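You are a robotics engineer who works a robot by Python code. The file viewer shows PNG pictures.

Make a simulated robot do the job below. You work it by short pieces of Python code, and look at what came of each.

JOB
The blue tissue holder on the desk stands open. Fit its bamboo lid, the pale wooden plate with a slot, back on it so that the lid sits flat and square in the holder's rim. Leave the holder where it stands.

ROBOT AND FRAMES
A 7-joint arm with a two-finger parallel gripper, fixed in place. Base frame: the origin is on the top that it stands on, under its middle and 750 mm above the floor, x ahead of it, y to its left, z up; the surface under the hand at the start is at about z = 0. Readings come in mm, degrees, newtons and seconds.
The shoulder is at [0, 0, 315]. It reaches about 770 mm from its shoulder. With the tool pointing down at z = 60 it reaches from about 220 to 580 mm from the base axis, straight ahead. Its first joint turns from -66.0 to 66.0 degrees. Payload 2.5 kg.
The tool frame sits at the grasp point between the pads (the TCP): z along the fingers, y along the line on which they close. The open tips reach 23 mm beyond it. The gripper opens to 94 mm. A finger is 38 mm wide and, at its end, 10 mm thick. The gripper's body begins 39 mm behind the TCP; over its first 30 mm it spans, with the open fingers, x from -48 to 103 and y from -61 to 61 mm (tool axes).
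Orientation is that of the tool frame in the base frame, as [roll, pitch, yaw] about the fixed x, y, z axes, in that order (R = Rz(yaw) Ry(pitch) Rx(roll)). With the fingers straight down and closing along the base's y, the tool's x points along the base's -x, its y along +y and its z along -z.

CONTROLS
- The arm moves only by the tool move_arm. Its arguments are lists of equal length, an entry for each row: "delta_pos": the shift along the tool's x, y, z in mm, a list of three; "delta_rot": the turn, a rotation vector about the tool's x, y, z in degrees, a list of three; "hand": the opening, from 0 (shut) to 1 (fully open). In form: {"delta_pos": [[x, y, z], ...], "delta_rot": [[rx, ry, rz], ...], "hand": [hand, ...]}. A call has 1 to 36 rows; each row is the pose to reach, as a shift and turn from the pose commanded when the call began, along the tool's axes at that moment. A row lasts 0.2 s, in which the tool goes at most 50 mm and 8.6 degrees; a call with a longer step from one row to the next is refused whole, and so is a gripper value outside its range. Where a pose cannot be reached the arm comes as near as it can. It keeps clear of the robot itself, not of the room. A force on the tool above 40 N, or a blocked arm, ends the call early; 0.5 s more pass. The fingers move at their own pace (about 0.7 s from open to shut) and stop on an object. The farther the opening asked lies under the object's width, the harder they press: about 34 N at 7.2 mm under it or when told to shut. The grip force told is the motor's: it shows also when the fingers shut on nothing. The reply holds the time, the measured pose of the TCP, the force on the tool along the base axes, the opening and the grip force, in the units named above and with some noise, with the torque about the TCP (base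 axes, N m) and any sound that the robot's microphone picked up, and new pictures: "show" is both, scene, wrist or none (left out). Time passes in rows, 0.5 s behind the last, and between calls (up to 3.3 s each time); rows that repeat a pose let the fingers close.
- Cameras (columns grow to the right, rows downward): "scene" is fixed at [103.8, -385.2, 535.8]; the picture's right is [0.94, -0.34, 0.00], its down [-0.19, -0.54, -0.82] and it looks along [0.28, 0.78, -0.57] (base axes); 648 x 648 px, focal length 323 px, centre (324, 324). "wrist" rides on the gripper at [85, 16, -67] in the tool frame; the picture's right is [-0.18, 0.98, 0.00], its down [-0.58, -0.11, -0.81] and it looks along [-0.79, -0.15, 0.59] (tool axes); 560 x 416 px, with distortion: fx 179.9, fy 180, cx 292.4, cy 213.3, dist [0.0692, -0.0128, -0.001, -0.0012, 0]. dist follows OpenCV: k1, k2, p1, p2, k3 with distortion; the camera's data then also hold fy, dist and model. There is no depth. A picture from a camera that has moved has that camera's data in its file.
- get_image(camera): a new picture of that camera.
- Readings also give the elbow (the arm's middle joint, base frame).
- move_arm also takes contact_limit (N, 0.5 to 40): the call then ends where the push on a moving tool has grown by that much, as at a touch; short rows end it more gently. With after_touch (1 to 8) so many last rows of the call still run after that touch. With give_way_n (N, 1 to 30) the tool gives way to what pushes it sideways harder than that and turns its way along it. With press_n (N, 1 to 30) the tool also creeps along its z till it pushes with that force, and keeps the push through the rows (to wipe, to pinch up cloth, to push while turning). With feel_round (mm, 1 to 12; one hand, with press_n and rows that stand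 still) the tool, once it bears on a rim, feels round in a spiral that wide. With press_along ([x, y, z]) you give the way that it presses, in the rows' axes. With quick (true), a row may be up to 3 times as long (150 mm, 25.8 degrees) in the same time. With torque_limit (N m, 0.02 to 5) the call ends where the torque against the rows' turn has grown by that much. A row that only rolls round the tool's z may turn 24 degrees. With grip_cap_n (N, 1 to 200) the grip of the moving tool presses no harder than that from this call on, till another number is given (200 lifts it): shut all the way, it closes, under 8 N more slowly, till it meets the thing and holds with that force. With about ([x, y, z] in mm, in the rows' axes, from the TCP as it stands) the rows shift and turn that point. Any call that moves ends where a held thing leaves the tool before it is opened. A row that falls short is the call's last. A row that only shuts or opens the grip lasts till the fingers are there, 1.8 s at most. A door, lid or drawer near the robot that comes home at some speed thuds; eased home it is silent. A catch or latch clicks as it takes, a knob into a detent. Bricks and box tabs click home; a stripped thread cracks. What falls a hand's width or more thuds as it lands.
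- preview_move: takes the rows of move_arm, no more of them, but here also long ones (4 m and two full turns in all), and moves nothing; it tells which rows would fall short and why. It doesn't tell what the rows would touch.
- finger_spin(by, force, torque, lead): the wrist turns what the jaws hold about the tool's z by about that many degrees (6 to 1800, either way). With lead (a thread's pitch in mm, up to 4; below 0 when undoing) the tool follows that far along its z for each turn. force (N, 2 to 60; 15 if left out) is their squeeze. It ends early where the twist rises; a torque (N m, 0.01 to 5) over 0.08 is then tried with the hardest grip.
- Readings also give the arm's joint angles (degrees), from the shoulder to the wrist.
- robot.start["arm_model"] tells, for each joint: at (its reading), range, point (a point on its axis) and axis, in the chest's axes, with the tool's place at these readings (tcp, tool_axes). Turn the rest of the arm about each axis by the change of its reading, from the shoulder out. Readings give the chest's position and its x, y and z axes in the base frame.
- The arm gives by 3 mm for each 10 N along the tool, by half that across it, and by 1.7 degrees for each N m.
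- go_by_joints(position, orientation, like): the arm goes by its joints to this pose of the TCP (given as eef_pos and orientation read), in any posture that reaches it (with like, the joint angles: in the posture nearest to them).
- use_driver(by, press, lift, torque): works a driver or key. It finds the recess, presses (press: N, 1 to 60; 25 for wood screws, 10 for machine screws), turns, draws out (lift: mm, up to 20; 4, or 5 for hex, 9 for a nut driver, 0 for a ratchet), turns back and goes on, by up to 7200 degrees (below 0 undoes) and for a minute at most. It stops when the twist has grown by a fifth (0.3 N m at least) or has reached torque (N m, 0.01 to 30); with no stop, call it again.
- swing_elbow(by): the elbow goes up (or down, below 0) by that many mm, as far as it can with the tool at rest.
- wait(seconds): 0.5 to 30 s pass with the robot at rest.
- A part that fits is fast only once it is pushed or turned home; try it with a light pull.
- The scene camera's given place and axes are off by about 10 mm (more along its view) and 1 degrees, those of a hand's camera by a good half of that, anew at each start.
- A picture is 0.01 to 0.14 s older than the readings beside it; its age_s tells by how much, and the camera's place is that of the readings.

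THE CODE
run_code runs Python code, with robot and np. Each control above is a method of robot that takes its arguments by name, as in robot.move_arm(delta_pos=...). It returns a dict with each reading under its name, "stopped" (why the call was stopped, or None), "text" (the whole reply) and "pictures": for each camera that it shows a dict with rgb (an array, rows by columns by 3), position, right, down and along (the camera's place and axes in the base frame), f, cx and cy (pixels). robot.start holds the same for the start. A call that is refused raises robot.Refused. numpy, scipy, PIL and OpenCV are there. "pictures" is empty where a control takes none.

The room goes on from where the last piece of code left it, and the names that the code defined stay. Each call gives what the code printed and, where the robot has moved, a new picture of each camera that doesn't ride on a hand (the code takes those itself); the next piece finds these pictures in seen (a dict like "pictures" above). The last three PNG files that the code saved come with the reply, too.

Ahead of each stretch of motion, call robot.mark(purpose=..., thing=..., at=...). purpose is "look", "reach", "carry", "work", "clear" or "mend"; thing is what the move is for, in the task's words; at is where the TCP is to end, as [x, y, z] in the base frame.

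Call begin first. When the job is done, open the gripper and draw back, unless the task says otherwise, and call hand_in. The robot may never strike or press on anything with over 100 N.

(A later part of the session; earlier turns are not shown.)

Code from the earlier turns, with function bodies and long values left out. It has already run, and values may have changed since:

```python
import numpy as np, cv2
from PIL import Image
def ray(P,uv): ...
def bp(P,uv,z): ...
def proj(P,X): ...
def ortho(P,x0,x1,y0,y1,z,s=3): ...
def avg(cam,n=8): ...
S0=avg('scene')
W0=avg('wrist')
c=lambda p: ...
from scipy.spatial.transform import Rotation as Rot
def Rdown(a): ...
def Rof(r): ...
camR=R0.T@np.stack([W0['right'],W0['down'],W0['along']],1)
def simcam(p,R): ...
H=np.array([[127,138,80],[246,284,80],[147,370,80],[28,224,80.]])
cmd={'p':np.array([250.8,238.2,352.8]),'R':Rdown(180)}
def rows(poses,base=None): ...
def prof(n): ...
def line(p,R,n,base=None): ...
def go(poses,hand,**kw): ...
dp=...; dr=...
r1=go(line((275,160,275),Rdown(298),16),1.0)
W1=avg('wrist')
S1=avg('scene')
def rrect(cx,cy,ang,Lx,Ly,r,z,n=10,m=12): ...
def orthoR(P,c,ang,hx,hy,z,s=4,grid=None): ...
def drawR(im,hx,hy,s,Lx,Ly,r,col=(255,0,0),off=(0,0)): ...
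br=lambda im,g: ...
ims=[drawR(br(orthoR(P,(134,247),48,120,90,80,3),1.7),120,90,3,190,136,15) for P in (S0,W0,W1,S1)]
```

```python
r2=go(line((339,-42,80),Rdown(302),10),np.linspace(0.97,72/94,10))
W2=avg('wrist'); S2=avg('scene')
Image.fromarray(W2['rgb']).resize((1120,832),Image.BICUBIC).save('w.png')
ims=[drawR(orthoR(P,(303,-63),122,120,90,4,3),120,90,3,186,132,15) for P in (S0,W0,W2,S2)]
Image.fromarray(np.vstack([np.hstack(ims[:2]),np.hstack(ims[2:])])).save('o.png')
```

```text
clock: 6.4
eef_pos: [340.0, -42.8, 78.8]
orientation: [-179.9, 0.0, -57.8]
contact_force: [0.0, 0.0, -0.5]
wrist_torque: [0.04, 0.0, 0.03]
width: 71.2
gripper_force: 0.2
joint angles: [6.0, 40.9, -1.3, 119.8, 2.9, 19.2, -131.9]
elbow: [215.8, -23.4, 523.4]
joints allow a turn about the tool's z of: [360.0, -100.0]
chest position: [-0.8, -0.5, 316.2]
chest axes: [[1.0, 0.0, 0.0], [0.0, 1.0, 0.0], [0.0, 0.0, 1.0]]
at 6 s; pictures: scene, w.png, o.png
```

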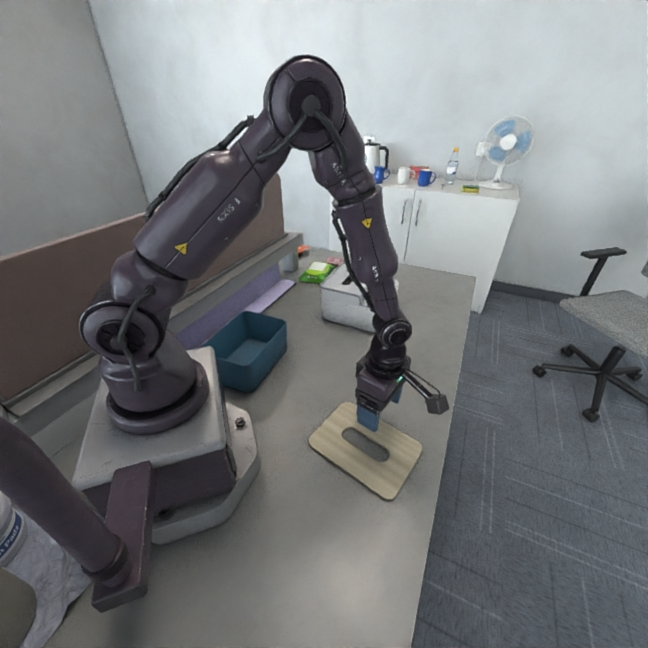

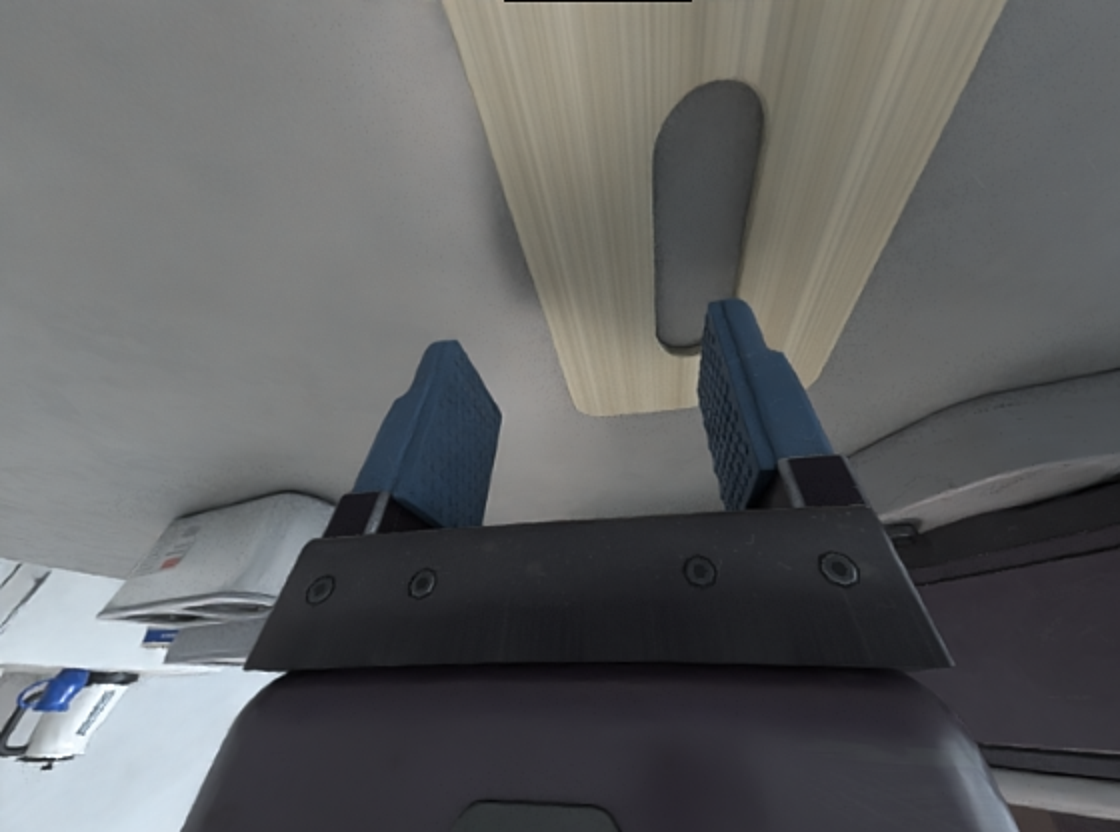

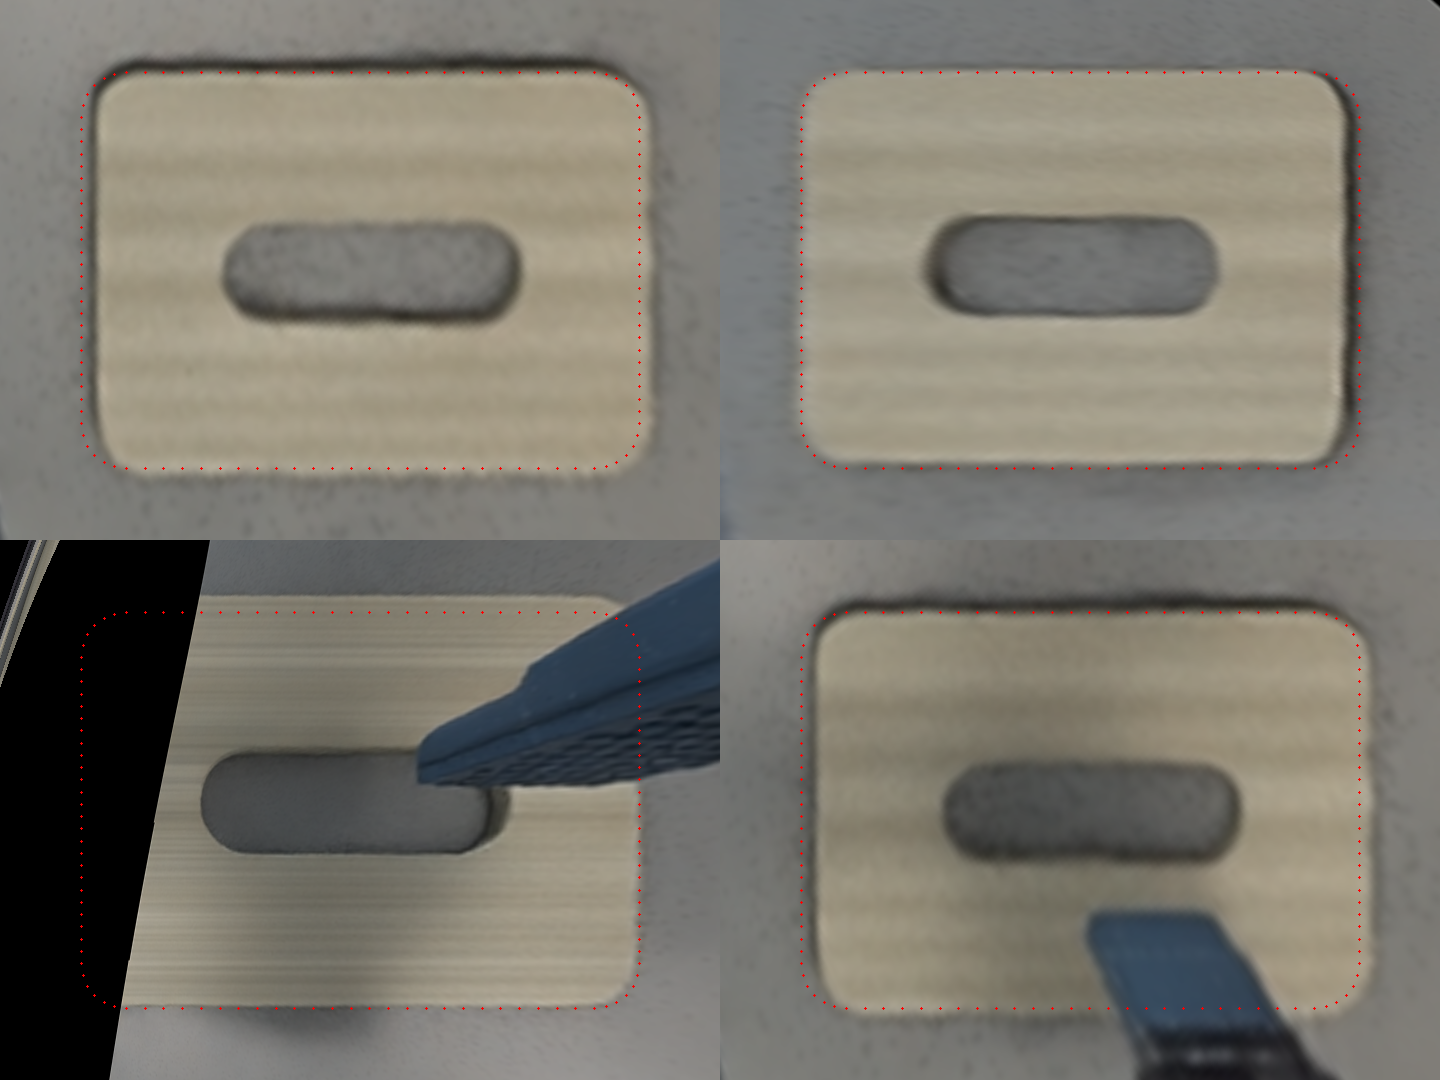

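```python
def crop(P,box,s,g=1.):
    x0,y0,x1,y1=box
    return br(cv2.resize(P['rgb'][y0:y1,x0:x1],None,fx=s,fy=s,interpolation=cv2.INTER_CUBIC),g)
Image.fromarray(crop(W2,(315,135,395,205),14,1.4)).save('w.png')
Image.fromarray(np.vstack([crop(W0,(150,135,450,275),5,1.7),crop(W2,(150,135,450,275),5,1.7)])).save('o.png')
Image.fromarray(crop(S0,(300,395,430,505),9,1.3)).save('s.png')
```

```text
at 6 s; pictures: w.png, o.png, s.png
```

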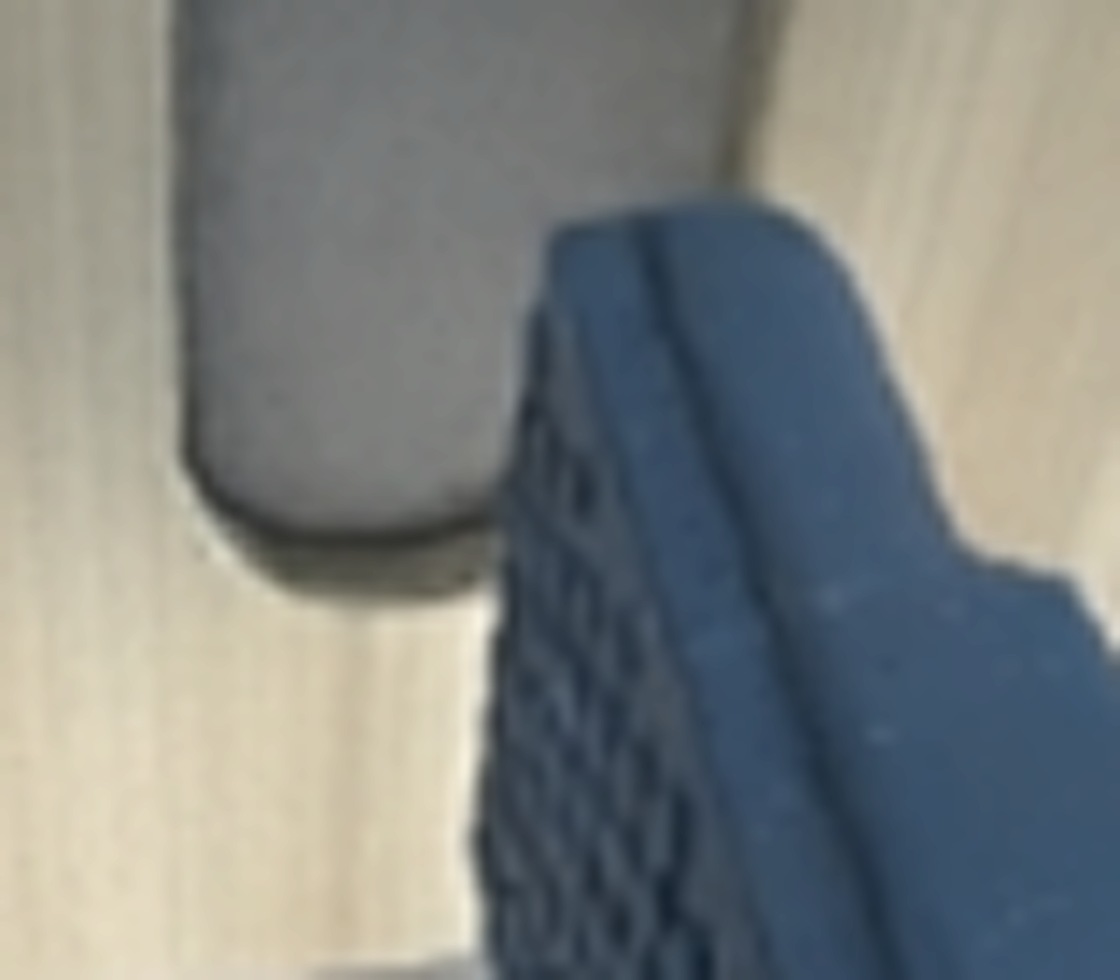

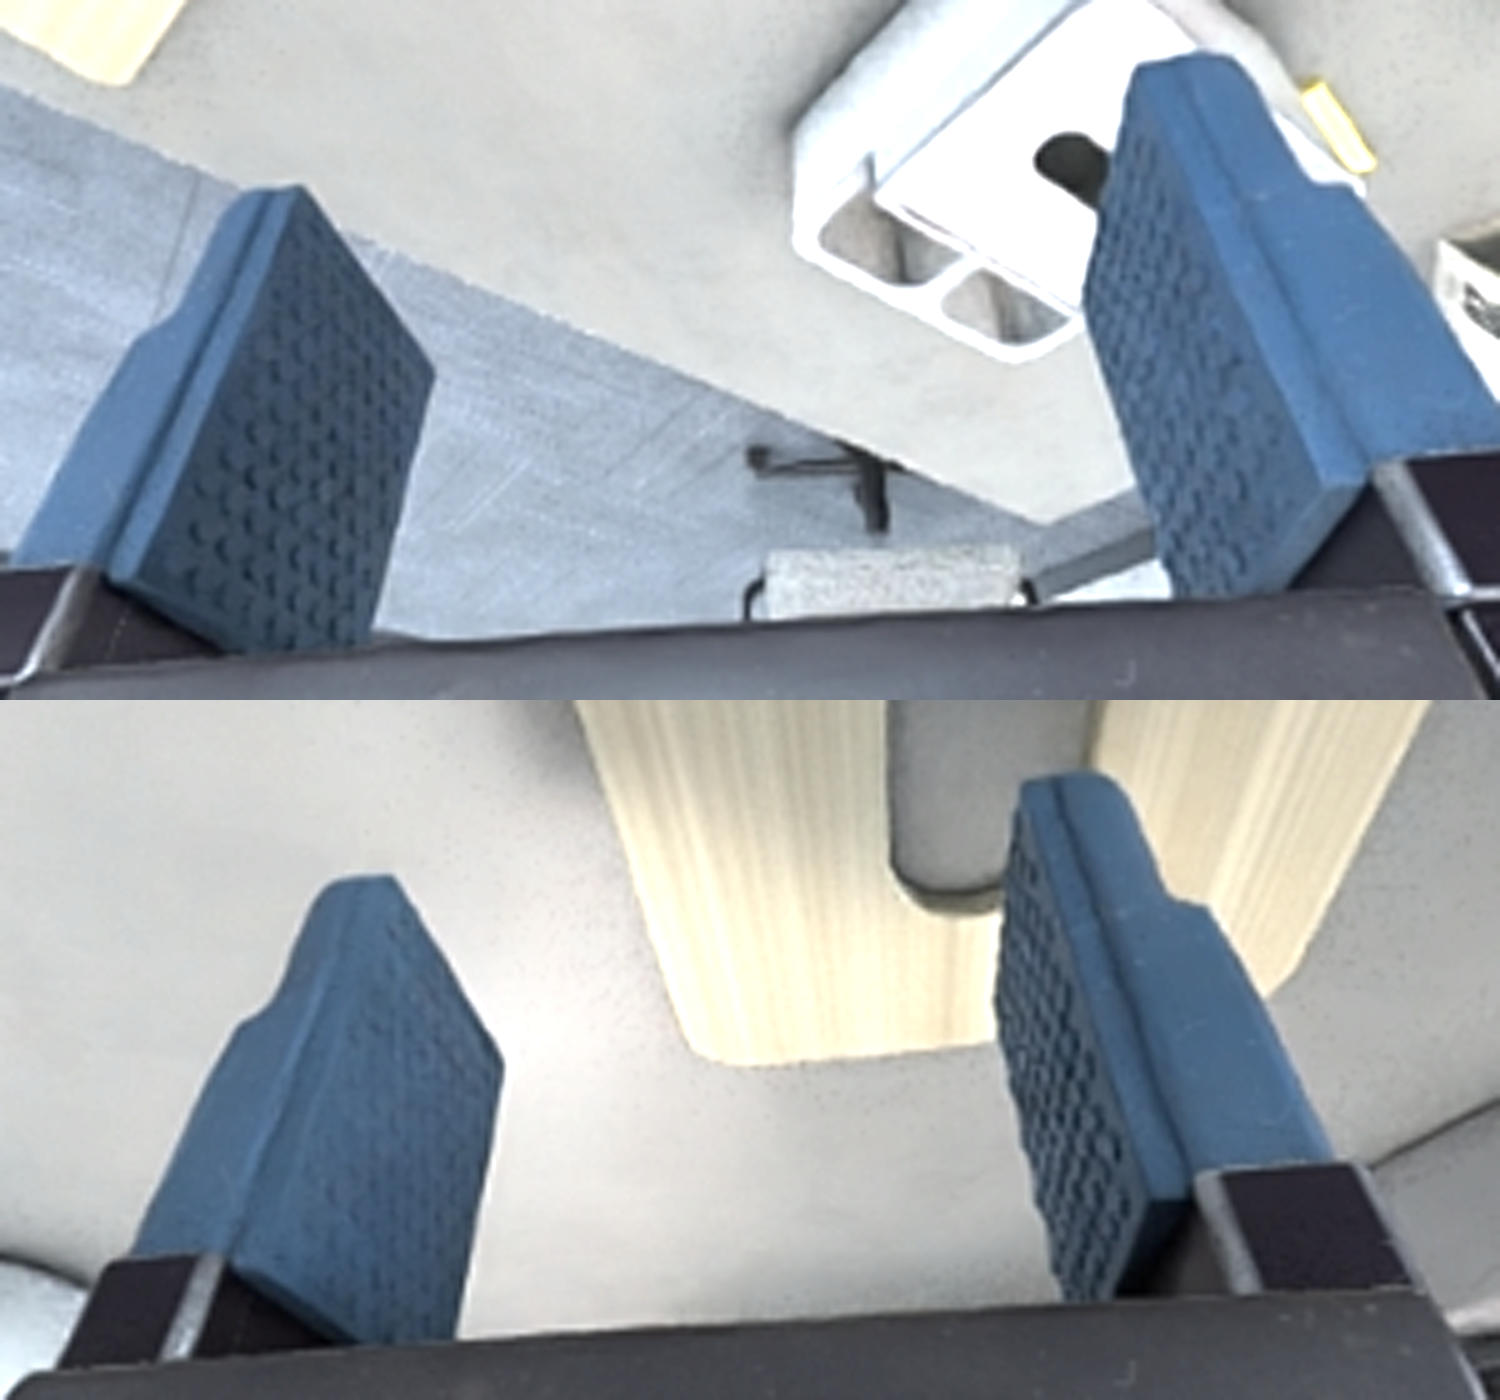

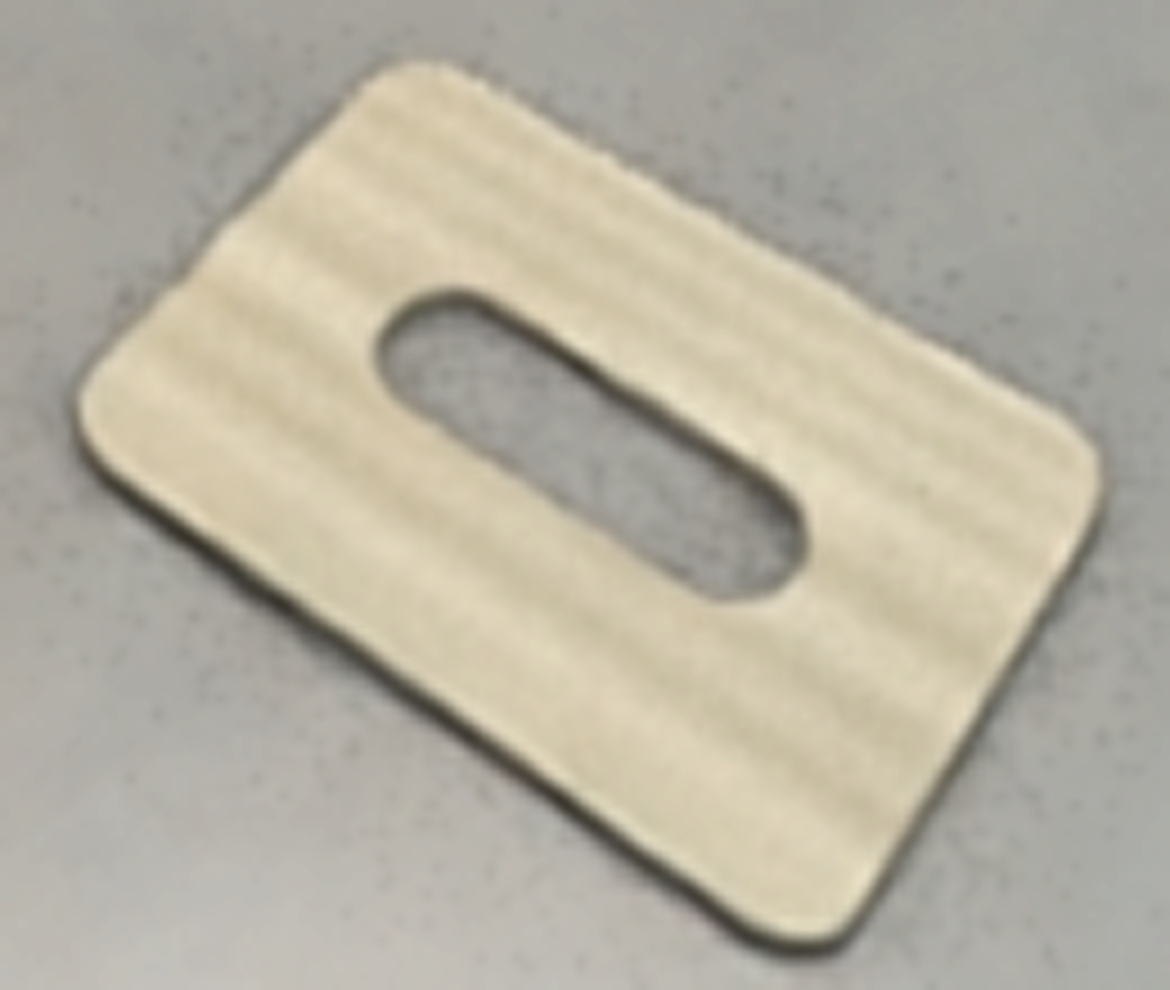

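```python
from scipy.optimize import least_squares
from scipy.ndimage import map_coordinates, gaussian_filter1d
def sdf(X,cx,cy,ang,Lx,Ly,r):
    a=np.radians(ang); d=X[:,:2]-[cx,cy]; u=d@[np.cos(a),np.sin(a)]; v=d@[-np.sin(a),np.cos(a)]
    q=np.abs(np.c_[u,v])-[Lx/2-r,Ly/2-r]
    return np.linalg.norm(np.maximum(q,0),axis=1)+np.minimum(q.max(1),0)-r
def edges(P,pts,nr,chan,sign,rng=3,thr=4,mask=None,ridge=False):
    im=P['rgb'].astype(float)@np.array(chan,float)
    uv=proj(P,pts); tg=proj(P,pts+np.cross([0,0,1],nr)*0.1)-uv; o=proj(P,pts+nr*0.1)-uv
    n=np.c_[tg[:,1],-tg[:,0]]; n/=np.linalg.norm(n,axis=1)[:,None]; n*=np.sign((n*o).sum(1))[:,None]
    out=[]; ts=np.arange(-rng-1,rng+1.01,0.1); h,w=im.shape
    for X,p,d in zip(pts,uv,n):
        if not(4<p[0]<w-5 and 4<p[1]<h-5): continue
        c=X-P['position']
        if c@P['along']/np.linalg.norm(c)<0.42: continue
        if mask is not None and mask[int(p[1]),int(p[0])]: continue
        q=p+ts[:,None]*d; v=map_coordinates(im[max(0,int(p[1])-15):int(p[1])+16,max(0,int(p[0])-15):int(p[0])+16],[q[:,1]-max(0,int(p[1])-15),q[:,0]-max(0,int(p[0])-15)],order=3,mode='nearest')
        g=(-gaussian_filter1d(v,5,order=2)*100) if ridge else sign*gaussian_filter1d(v,3,order=1)*10
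        i=np.argmax(g[10:-10])+10
        if g[i]>thr and 10<i<len(ts)-11: out.append(q[i])
    return np.array(out).reshape(-1,2)
def pmask(P,polys,d=4):
    m=np.zeros(P['rgb'].shape[:2],np.uint8)
    for p in polys: cv2.fillPoly(m,[np.array(p,np.int32)],1)
    return cv2.dilate(m,np.ones((2*d+1,2*d+1),np.uint8))
mW1=pmask(W1,[[(376,146),(398,145),(425,175),(450,225),(385,255),(366,195)]])
mW2=pmask(W2,[[(353,150),(374,149),(393,176),(418,228),(362,255),(348,195)]])
mS=pmask(S0,[[(190,347),(214,346),(225,420),(190,420)]],2)
Rch=(0.7,0.5,-0.2)
def loc(c,ang,u,v): a=np.radians(ang); return (c[0]+u*np.cos(a)-v*np.sin(a), c[1]+u*np.sin(a)+v*np.cos(a))
E=[]
for name,P,u,v,Lx,Ly,sl,m in [('S',S0,4.3,-1,185,134,99,None),('W0',W0,-2.5,1,181,131,98,None),('W2',W2,-1.5,3,188,137,103,mW2)]:
    c=loc((303,-63),122,u,v)
    E.append((name,'lid',edges(P,*rrect(*c,122,Lx,Ly,15,4,4,14),Rch,-1,mask=m)))
    E.append((name,'slot',edges(P,*rrect(*c,122,sl,34,16.9,4,4,5),Rch,1,mask=m)))
c=loc((134,247),48,-8,-3)
pts,nr=rrect(*c,47.3,187,135,15,80,4,14)
far=((pts-W1['position'])*nr).sum(1)>20
E.append(('W1','hout',edges(W1,pts[far],nr[far],(0.5,0.4,0.1),1,mask=mW1)))
pts,nr=rrect(*c,47.3,184,132,14,80,4,14); near=((pts-W1['position'])*nr).sum(1)<-40
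E.append(('W1','hmid',edges(W1,pts[near],nr[near],(0.3,0.5,0.2),1,mask=mW1,ridge=True)))
c=loc((134,247),48,-7,-10); pts,nr=rrect(*c,47.3,187,135,15,80,6,24)
E.append(('W0','hout',edges(W0,pts,nr,(0.5,0.4,0.1),1)))
c=loc((134,247),48,8,8); pts,nr=rrect(*c,47.5,189,136,15,80,4,14); far=((pts-S1['position'])*nr).sum(1)>40
E.append(('S','hout',edges(S1,pts[far],nr[far],(0.5,0.4,0.1),1,rng=2,mask=mS)))
pts,nr=rrect(*c,47.5,187,134,15,80,4,14)
E.append(('S','hmid',edges(S1,pts[~far],nr[~far],(0.3,0.5,0.2),1,rng=1.5,mask=mS,ridge=True,thr=3)))
V={'S':S1,'W0':W0,'W1':W1,'W2':W2}
def show(P,ptsl,box,s,g=1.3):
    im=crop(P,box,s,g).copy()
    for k,pts in enumerate(ptsl):
        for p in pts: cv2.circle(im,(int((p[0]+.5-box[0])*s),int((p[1]+.5-box[1])*s)),2,[(255,0,0),(0,255,0),(255,0,255),(255,255,0)][k%4],-1)
    return im
Image.fromarray(np.hstack([show(W1,[e[2] for e in E if e[0]=='W1'],(285,65,440,210),5),show(S1,[e[2] for e in E if e[0]=='S'],(195,300,350,445),5)])).save('o.png')
Image.fromarray(show(W0,[e[2] for e in E if e[0]=='W0'],(100,0,350,160),5)).save('w.png')
Image.fromarray(show(W2,[e[2] for e in E if e[0]=='W2'],(210,0,510,220),4)).save('s.png')
print([(e[0],e[1],len(e[2])) for e in E])
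```

```text
[('S', 'lid', 72), ('S', 'slot', 36), ('W0', 'lid', 72), ('W0', 'slot', 36), ('W2', 'lid', 37), ('W2', 'slot', 31), ('W1', 'hout', 41), ('W1', 'hmid', 19), ('W0', 'hout', 25), ('S', 'hout', 32), ('S', 'hmid', 26)]
at 6 s; pictures: o.png, w.png, s.png
```

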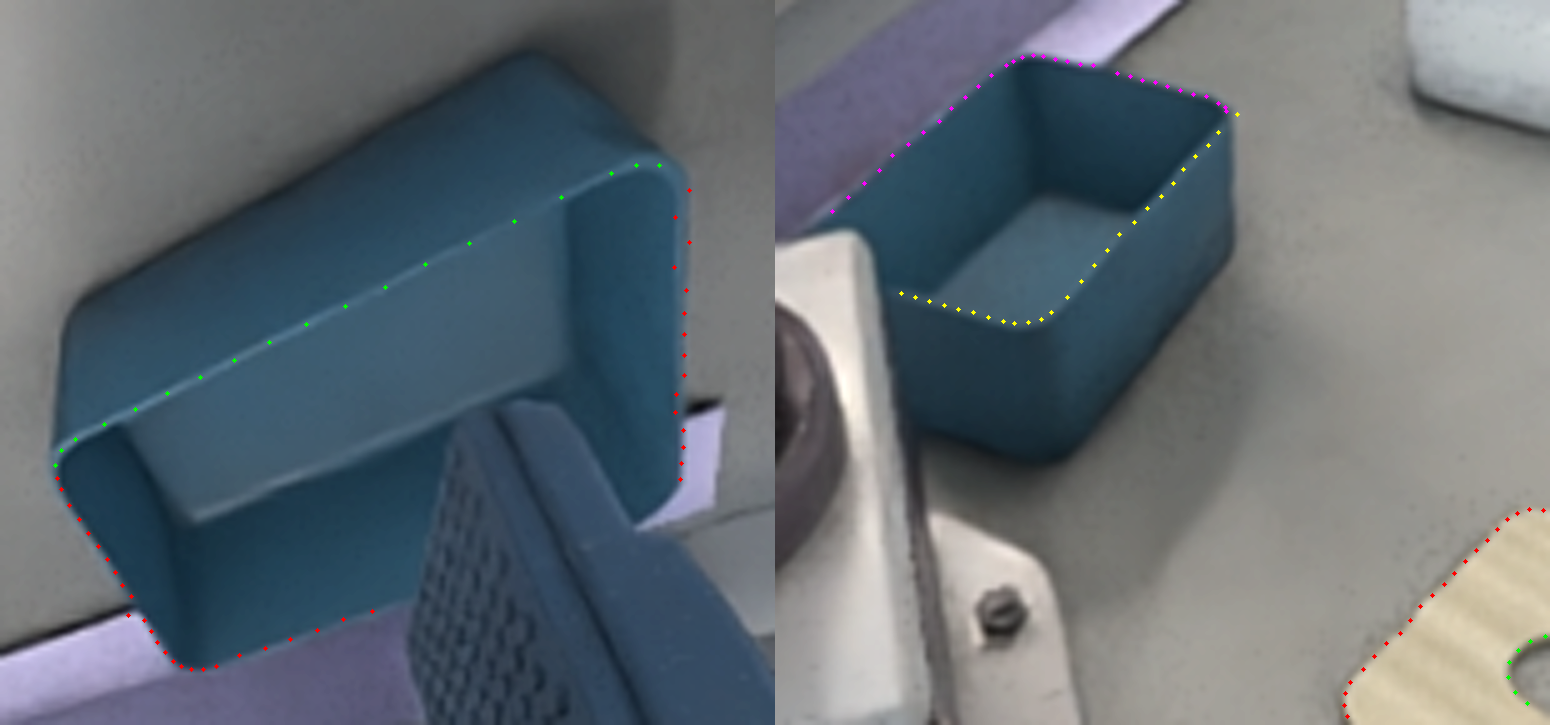

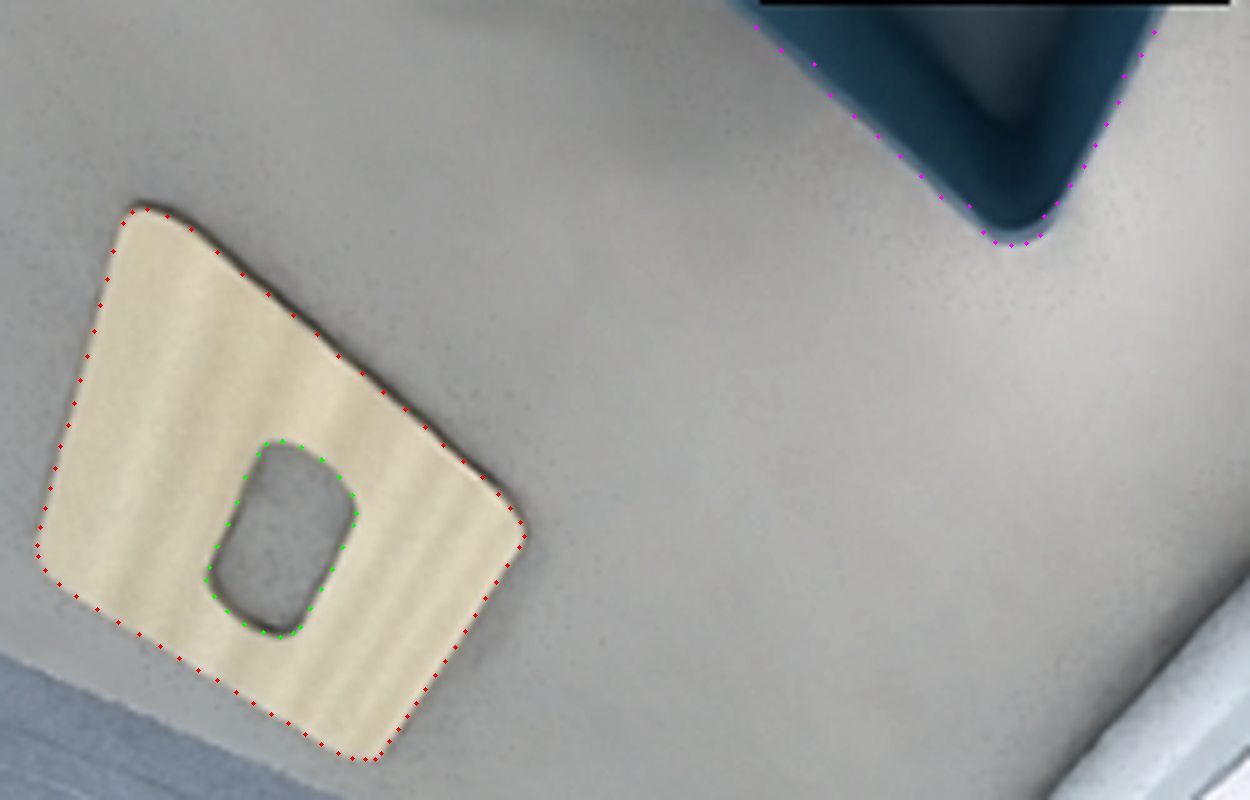

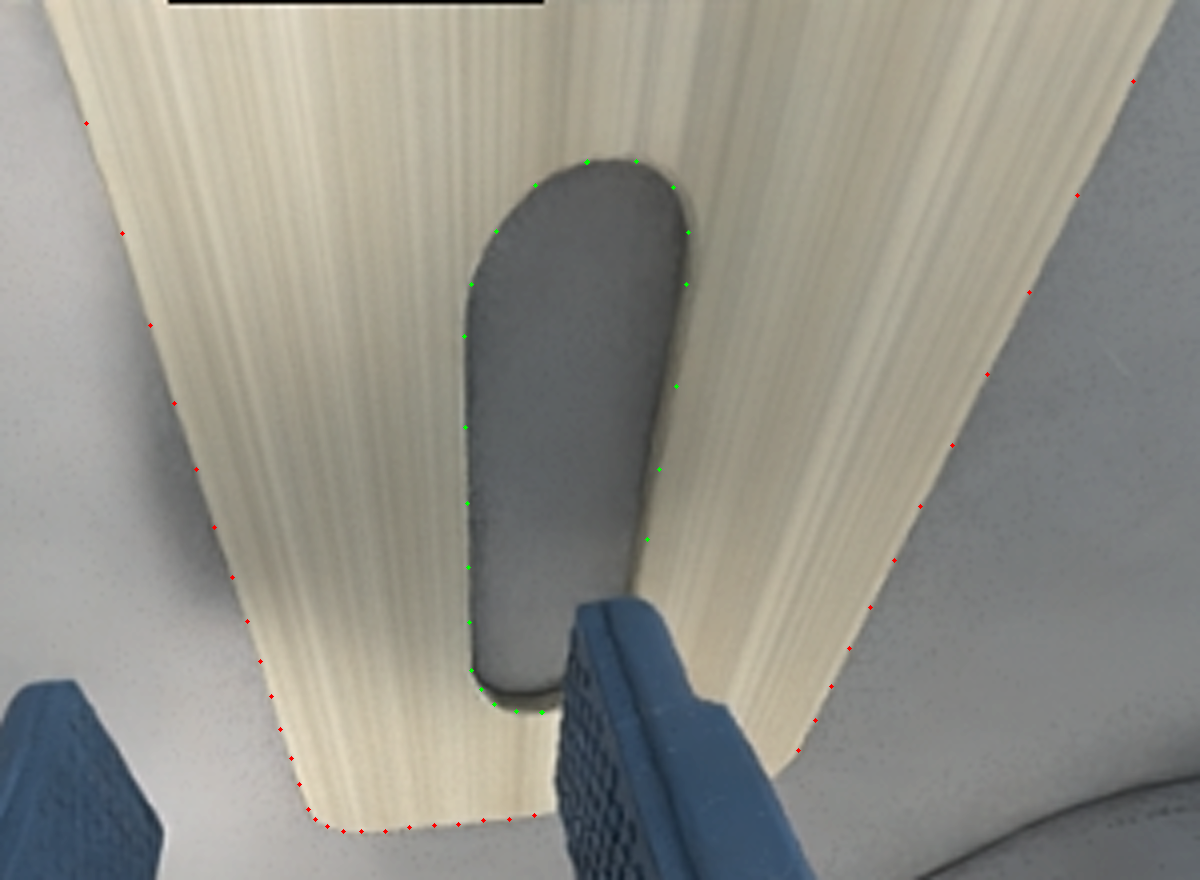

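```python
def adj(P,e,e2=None):
    Q=dict(P); M=np.stack([P['right'],P['down'],P['along']],1)
    e=np.array(e)+(0 if e2 is None else np.array(e2))
    Q['position']=P['position']+M@e[:3]; M=M@Rot.from_rotvec(np.radians(e[3:6])).as_matrix()
    Q['right'],Q['down'],Q['along']=M.T; return Q
for r_,P in ((r1,W1),(r2,W2)): print(Rof(r_).T@(P['position']-np.array(r_['eef_pos'])))
camt=np.array([84.6,16.2,-67.2])
TC=simcam(np.zeros(3),np.eye(3))
FP=[(94.2,np.array([[302,185],[436,372],[1136,64],[1083,300]])/5+[149.5,134.5]),(71.2,np.array([[392,175],[505,365],[1022,82],[995,305]])/5+[149.5,134.5])]
par={'we':(np.zeros(6),[3,3,5,.5,.5,.5]),'se':(np.zeros(6),[7,7,12,1,1,1]),
 'lid':([303,-63,122,183,132,15,7],[50]*6+[3]),'slot':([100,34],[20,20]),'h':([130,240,47,185,133,15,82],[50]*7),'wall':([2.5],[0.5]),'f':([19,0,23],[1,.5,.7])}
for k in V:
    if k!='S': par['v'+k]=(np.zeros(6),[.4]*3+[.1]*3)
def unpack(x):
    d={};i=0
    for k,(m,s) in par.items(): d[k]=x[i:i+len(m)]; i+=len(m)
    return d
def cam(d,n): return adj(V[n],d['se']) if n[0]=='S' else adj(V[n],d['we'],d['v'+n])
def eres(P,uv,z,shape,off=0):
    f=lambda q:sdf(bp(P,q,z),*shape)+off
    s=f(uv); g=np.hypot(f(uv+[.1,0])-s,f(uv+[0,.1])-s)*10
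    return s/g
def res(x,verbose=False):
    d=unpack(x); out=[]
    for n,kind,uv in E:
        P=cam(d,n); l=d['lid']; h=d['h']
        if kind=='lid': r=eres(P,uv,l[6],l[:6])
        elif kind=='slot': r=eres(P,uv,l[6],(*l[:3],*d['slot'],d['slot'][1]/2))
        elif kind=='slotb': r=eres(P,uv,0,(*l[:3],*d['slot'],d['slot'][1]/2))
        elif kind=='hout': r=eres(P,uv,h[6],h[:6])
        elif kind=='hmid': r=eres(P,uv,h[6],h[:6],d['wall'][0]/2)
        elif kind=='hin': r=eres(P,uv,h[6],h[:6],d['wall'][0])
        if verbose: print(n,kind,len(r),round(np.median(r),2),round(r.std(),2))
        r=r/0.4; out.append(np.sign(r)*np.sqrt(2*np.log1p(r*r/2))*0.7)
    P=adj(TC,d['we']); fx,fy,fz=d['f']
    for w,uv in FP:
        y=w/2+fy; r=(proj(P,np.array([[fx,-y,fz],[-fx,-y,fz],[fx,y,fz],[-fx,y,fz]]))-uv)
        if verbose: print(r.ravel())
        out.append((r/np.array([[.5,.5],[.5,.8],[.5,.5],[.5,2]])).ravel())
    for k,(m,s) in par.items(): out.append((d[k]-np.array(m))/np.array(s))
    return np.concatenate(out)
def solve():
    x0=np.concatenate([np.array(m,float) for m,s in par.values()])
    so=least_squares(res,x0,diff_step=None,x_scale=np.concatenate([np.minimum(s,3) for m,s in par.values()])); res(so.x,True)
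    sd=unpack(np.sqrt(np.diag(np.linalg.inv(so.jac.T@so.jac)))); d=unpack(so.x)
    np.set_printoptions(precision=2,suppress=True)
    for k in d: print(k,d[k],sd[k])
    return d
D=solve()
```

```text
[ 84.9  16.5 -66.7]
[ 85.   15.1 -67. ]
S lid 72 0.07 0.23
S slot 36 -0.02 0.18
W0 lid 72 -0.01 0.18
W0 slot 36 -0.05 0.14
W2 lid 37 -0.03 0.21
W2 slot 31 0.07 0.51
W1 hout 41 -0.05 0.74
W1 hmid 19 -0.04 0.17
W0 hout 25 0.11 0.8
S hout 32 -0.05 0.37
S hmid 26 0.02 0.39
[-0.   0.  -0.2 -0.1  0.1  0.  -0.1  0.3]
[ 0.1 -0.3  0.3 -0.2 -0.2  0.1  0.1  1.2]
we [-0.67 -2.48  4.84  0.07 -0.05 -0.61] [0.33 0.64 0.96 0.16 0.14 0.12]
se [ 6.59  3.01  9.83 -0.39  0.11 -0.03] [3.18 2.7  1.94 0.2  0.25 0.19]
lid [305.25 -66.52 122.24 179.6  129.7   16.27   5.6 ] [0.51 0.64 0.17 0.57 0.39 0.72 0.97]
slot [97.91 33.42] [0.36 0.28]
h [141.7  232.42  47.09 178.05 128.    15.67  86.15] [0.7  0.73 0.25 0.67 0.84 0.75 1.25]
wall [2.6] [0.49]
f [18.53  0.56 22.71] [0.26 0.31 0.67]
vW0 [-0.02 -0.04 -0.02  0.01  0.07 -0.04] [0.39 0.38 0.39 0.09 0.08 0.09]
vW1 [-0.24  0.03  0.04 -0.02 -0.07 -0.02] [0.37 0.38 0.39 0.09 0.09 0.1 ]
vW2 [ 0.22  0.03 -0.05  0.    0.    0.01] [0.38 0.39 0.38 0.09 0.09 0.09]
at 6 s; pictures: none, as the robot has not moved
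```

```python
Ls=[robot.get_image(camera='wrist')['pictures']['wrist'] for _ in range(6)]
for l in Ls: print(l['position'],l['along']*100,l['age_s'],l['rgb'][100,100])
P=cam(D,'W2')
top=bp(P,[[315+365/14-.5,135+598/14-.5]],5.6)[0]
for z in (1,0,-1,-2,-3): print(z, sdf(bp(P,[[315+340/14-.5,135+538/14-.5]],z),*D['lid'][:3],*D['slot'],D['slot'][1]/2))
print(sdf(top[None],*D['lid'][:3],*D['slot'],D['slot'][1]/2))
def toolpose(P):
    M=np.stack([P['right'],P['down'],P['along']],1); R=Rot.from_matrix(M@camR.T).as_matrix(); return P['position']-R@camt,R
for P in (W0,W1,W2):
    p,R=toolpose(P); print(p,Rot.from_matrix(R).as_euler('xyz',degrees=True))
```

```text
[ 372.4 -122.8  145.8] [-29.59  74.89 -59.29] 0.023 [120 122 121]
[ 372.4 -122.8  145.8] [-29.59  74.89 -59.29] 0.023 [125 128 127]
[ 372.4 -122.8  145.8] [-29.59  74.89 -59.29] 0.023 [119 121 121]
[ 372.4 -122.8  145.8] [-29.59  74.89 -59.29] 0.023 [118 120 119]
[ 372.4 -122.8  145.8] [-29.59  74.89 -59.29] 0.023 [132 134 133]
[ 372.4 -122.8  145.8] [-29.59  74.89 -59.29] 0.023 [125 128 127]
1 [-1.75]
0 [-0.95]
-1 [-0.14]
-2 [0.68]
-3 [1.52]
[-0.52]
[251.3 238.5 352.6] [-180.    0. -180.]
[276.03 159.39 273.7 ] [179.83   0.3  -61.92]
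[341.19 -42.64  78.45] [-179.89   -0.12  -57.78]
at 6 s; pictures: none, as the robot has not moved
```

```python
cmd.update(p=np.array([340.3,-42.6,78.7]),R=Rdown(302.15))
robot.mark(purpose="reach",thing="bamboo lid",at=[339.8,-44.8,24.6])
r3=go(line((339.8,-44.8,24.6),Rdown(302.25),8),72/94,contact_limit=5)
W3=avg('wrist')
Image.fromarray(W3['rgb']).resize((1120,832),Image.BICUBIC).save('w.png'); print(toolpose(W3)[0])
```

```text
clock: 9.1
eef_pos: [339.2, -43.8, 24.9]
orientation: [-179.9, 0.0, -57.8]
contact_force: [-0.7, 1.2, 0.6]
wrist_torque: [-0.01, 0.01, -0.01]
width: 71.2
gripper_force: 0.1
joint angles: [7.0, 50.9, -0.5, 116.7, 2.1, 12.3, -131.5]
elbow: [247.0, -29.4, 481.7]
joints allow a turn about the tool's z of: [360.0, -100.0]
chest position: [-0.8, -0.5, 316.2]
chest axes: [[1.0, 0.0, 0.0], [0.0, 1.0, 0.0], [0.0, 0.0, 1.0]]
[339.54 -43.29  24.99]
at 9 s; pictures: scene, w.png
```

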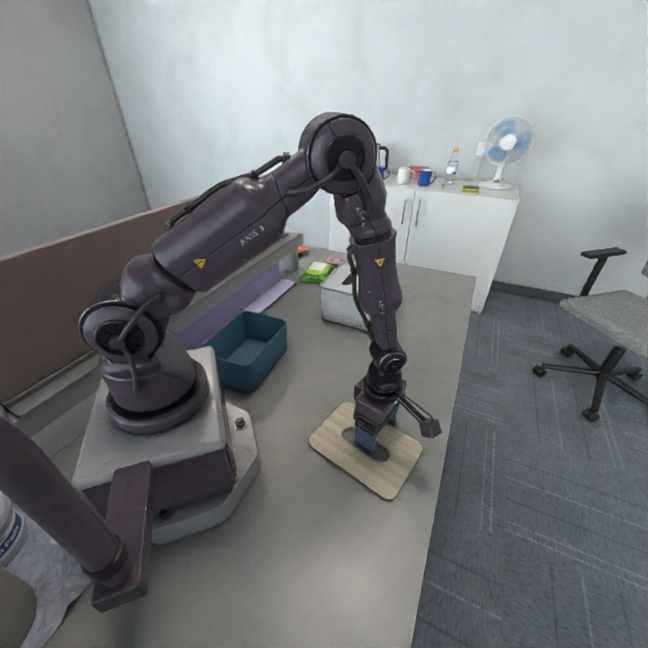

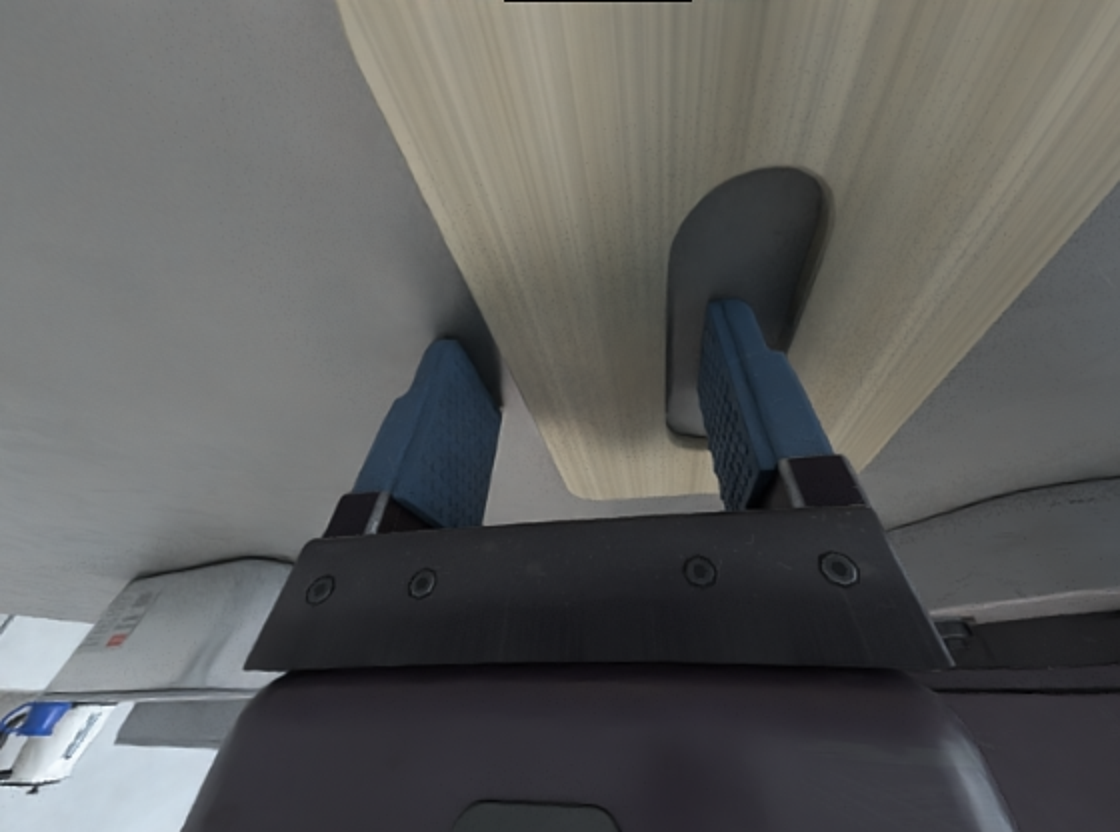

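```python
def addview(n,P,r=None):
    P=dict(P)
    if r is not None:
        Q=simcam(np.array(r['eef_pos'],float),Rof(r))
        for k in ('position','right','down','along'): P[k]=(P[k]+Q[k])/2
    V[n]=P; par['v'+n]=(np.zeros(6),[.4]*3+[.1]*3)
addview('W1',W1,r1); addview('W2',W2,r2); addview('W3',W3,r3)
body=[(150,268),(436,251),(480,335),(480,416),(100,416)]
mW3=pmask(W3,[[(353,150),(374,149),(393,176),(418,228),(432,252),(362,255),(348,195)],body],3)
P=adj(V['W3'],D['we']); l=D['lid']
E.append(('W3','lid',edges(P,*rrect(*l,5,20),(1,0,-1),-1,mask=mW3,thr=2)))
E.append(('W3','slot',edges(P,*rrect(*l[:3],*D['slot'],16.7,l[6],5,6),Rch,1,mask=mW3,rng=2)))
D=solve()
robot.mark(purpose="reach",thing="bamboo lid",at=[339.8,-44.8,24.6])
r4=go([(cmd['p'],cmd['R'])],0.0,grip_cap_n=18)
W4=avg('wrist')
Image.fromarray(W4['rgb']).resize((1120,832),Image.BICUBIC).save('w.png'); print(toolpose(W4)[0])
```

```text
S lid 72 0.05 0.23
S slot 36 -0.01 0.19
W0 lid 72 0.01 0.17
W0 slot 36 -0.06 0.13
W2 lid 37 -0.03 0.21
W2 slot 31 0.06 0.5
W1 hout 41 -0.02 0.74
W1 hmid 19 -0.03 0.18
W0 hout 25 0.07 0.8
S hout 32 -0.06 0.37
S hmid 26 -0.0 0.39
W3 lid 52 0.01 0.3
W3 slot 18 0.19 1.15
[-0.07  0.04 -0.24 -0.07  0.15  0.03 -0.07  0.26]
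[ 0.08 -0.31  0.31 -0.18 -0.26  0.13  0.06  1.21]
we [-0.5  -2.43  5.2   0.12 -0.12 -0.63] [0.31 0.61 0.89 0.11 0.13 0.1 ]
se [ 5.69  3.11 11.43 -0.39  0.16 -0.01] [3.06 2.6  1.77 0.2  0.24 0.18]
lid [304.71 -66.03 122.18 179.19 129.29  15.93   6.03] [0.4  0.57 0.16 0.52 0.33 0.67 0.87]
slot [97.79 33.21] [0.33 0.21]
h [141.94 232.52  47.07 177.8  127.73  15.65  86.13] [0.67 0.71 0.24 0.62 0.81 0.74 1.14]
wall [2.57] [0.49]
f [18.46  0.46 22.73] [0.26 0.3  0.67]
vW0 [ 0.01 -0.05  0.06  0.01  0.08 -0.  ] [0.38 0.38 0.39 0.08 0.08 0.09]
vW1 [-0.12  0.08  0.06 -0.04 -0.04  0.  ] [0.37 0.38 0.39 0.09 0.08 0.1 ]
vW2 [ 0.15  0.25  0.06 -0.05 -0.02  0.01] [0.31 0.32 0.32 0.08 0.08 0.09]
vW3 [ 0.02 -0.23 -0.18  0.08 -0.02 -0.06] [0.31 0.33 0.32 0.08 0.08 0.08]
clock: 10.7
eef_pos: [339.4, -43.7, 24.8]
orientation: [-179.9, 0.0, -57.8]
contact_force: [0.7, 0.5, 0.5]
mean force: [-0.17, 0.14, -0.06]
wrist_torque: [-0.14, 0.03, 0.0]
width: 48.0
gripper_force: 16.8
joint angles: [6.9, 50.9, -0.5, 116.6, 2.1, 12.3, -131.4]
elbow: [245.8, -28.0, 484.1]
joints allow a turn about the tool's z of: [360.0, -100.0]
chest position: [-0.8, -0.5, 316.2]
chest axes: [[1.0, 0.0, 0.0], [0.0, 1.0, 0.0], [0.0, 0.0, 1.0]]
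[339.73 -43.2   24.97]
at 11 s; pictures: scene, w.png
```

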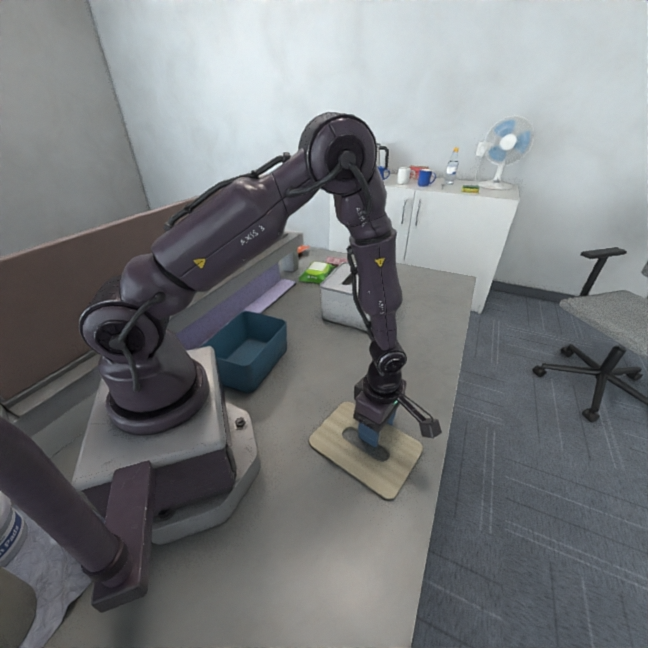

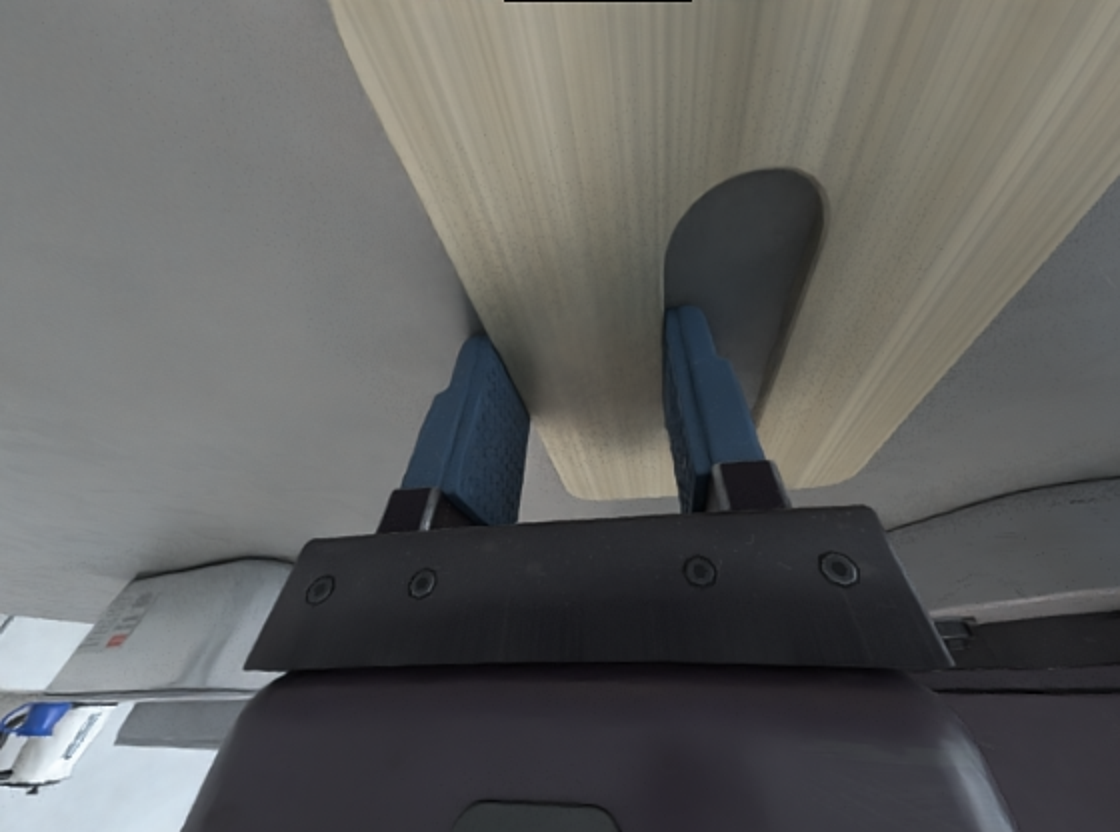

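```python
LID=(D['lid'][3],D['lid'][4],D['lid'][5]); SL=tuple(D['slot'])
mG=pmask(W4,[[(332,155),(350,152),(364,182),(382,230),(396,254),(340,257),(332,210)],[(240,166),(265,207),(260,262),(188,266),(217,196),(232,170)],body],3)
def inframe(P,p,R):
    Q=dict(P); Q['position']=R.T@(P['position']-p)
    for k in ('right','down','along'): Q[k]=R.T@P[k]
    return Q
FL=np.diag([1.,-1,-1])
def lidpose(q): return np.array(q[:3]),Rot.from_rotvec(np.radians(q[3:])).as_matrix()@FL
def fitlid(Wp,q0=(0,40.7,18.8,0,0,0),mask=mG,save='w.png'):
    C=adj(TC,D['we']); C['rgb']=Wp['rgb']; q=np.array(q0,float)
    for rng in (5,2):
        P=inframe(C,*lidpose(q))
        e1=edges(P,*rrect(0,0,0,*LID,0,5,24),(1,0,-1),-1,mask=mask,thr=2,rng=rng)
        pts,nr=rrect(0,0,0,*SL,SL[1]/2,0,6,6); k=((pts-P['position'])*nr).sum(1)<0
        e2=edges(P,pts[k],nr[k],Rch,1,mask=mask,rng=rng)
        def f(q):
            P=inframe(C,*lidpose(q)); return np.r_[eres(P,e1,0,(0,0,0,*LID)),eres(P,e2,0,(0,0,0,*SL,SL[1]/2))]
        so=least_squares(f,q,loss='cauchy',f_scale=.4); q=so.x
    print('lid in tool',q,len(e1),len(e2),so.fun.std())
    if save: Image.fromarray(show(Wp,[e1,e2],(0,0,560,416),2,1.1)).save(save)
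    return q
q4=fitlid(W4)
print(bp(cam(D,'S'),[[322,320],[378,334]],0))
robot.mark(purpose="carry",thing="bamboo lid",at=[171.7,204.8,108])
r5=go(line((338,-40,62),Rdown(301.5),5),0.0)
W5=avg('wrist'); S5=avg('scene'); q5=fitlid(W5,q4)
Image.fromarray(crop(S5,(300,370,440,490),8,1.3)).save('s.png')
```

```text
lid in tool [ 0.09 40.34 18.53 -0.25 -0.04  0.05] 55 14 0.2867957109182358
[[368.45 348.76   0.  ]
 [489.73 233.57   0.  ]]
clock: 11.9
eef_pos: [336.6, -38.5, 62.3]
orientation: [-179.6, -0.1, -58.4]
contact_force: [-0.1, -0.4, -0.6]
wrist_torque: [0.04, -0.05, -0.04]
width: 48.0
gripper_force: 16.8
joint angles: [6.1, 43.5, -0.5, 120.0, 1.8, 16.3, -129.9]
elbow: [225.8, -25.4, 514.8]
joints allow a turn about the tool's z of: [360.0, -100.0]
chest position: [-0.8, -0.5, 316.2]
chest axes: [[1.0, 0.0, 0.0], [0.0, 1.0, 0.0], [0.0, 0.0, 1.0]]
lid in tool [ 0.12 40.46 18.5  -0.13 -0.07 -0.05] 55 15 0.27742923905018063
at 12 s; pictures: scene, w.png, s.png
```

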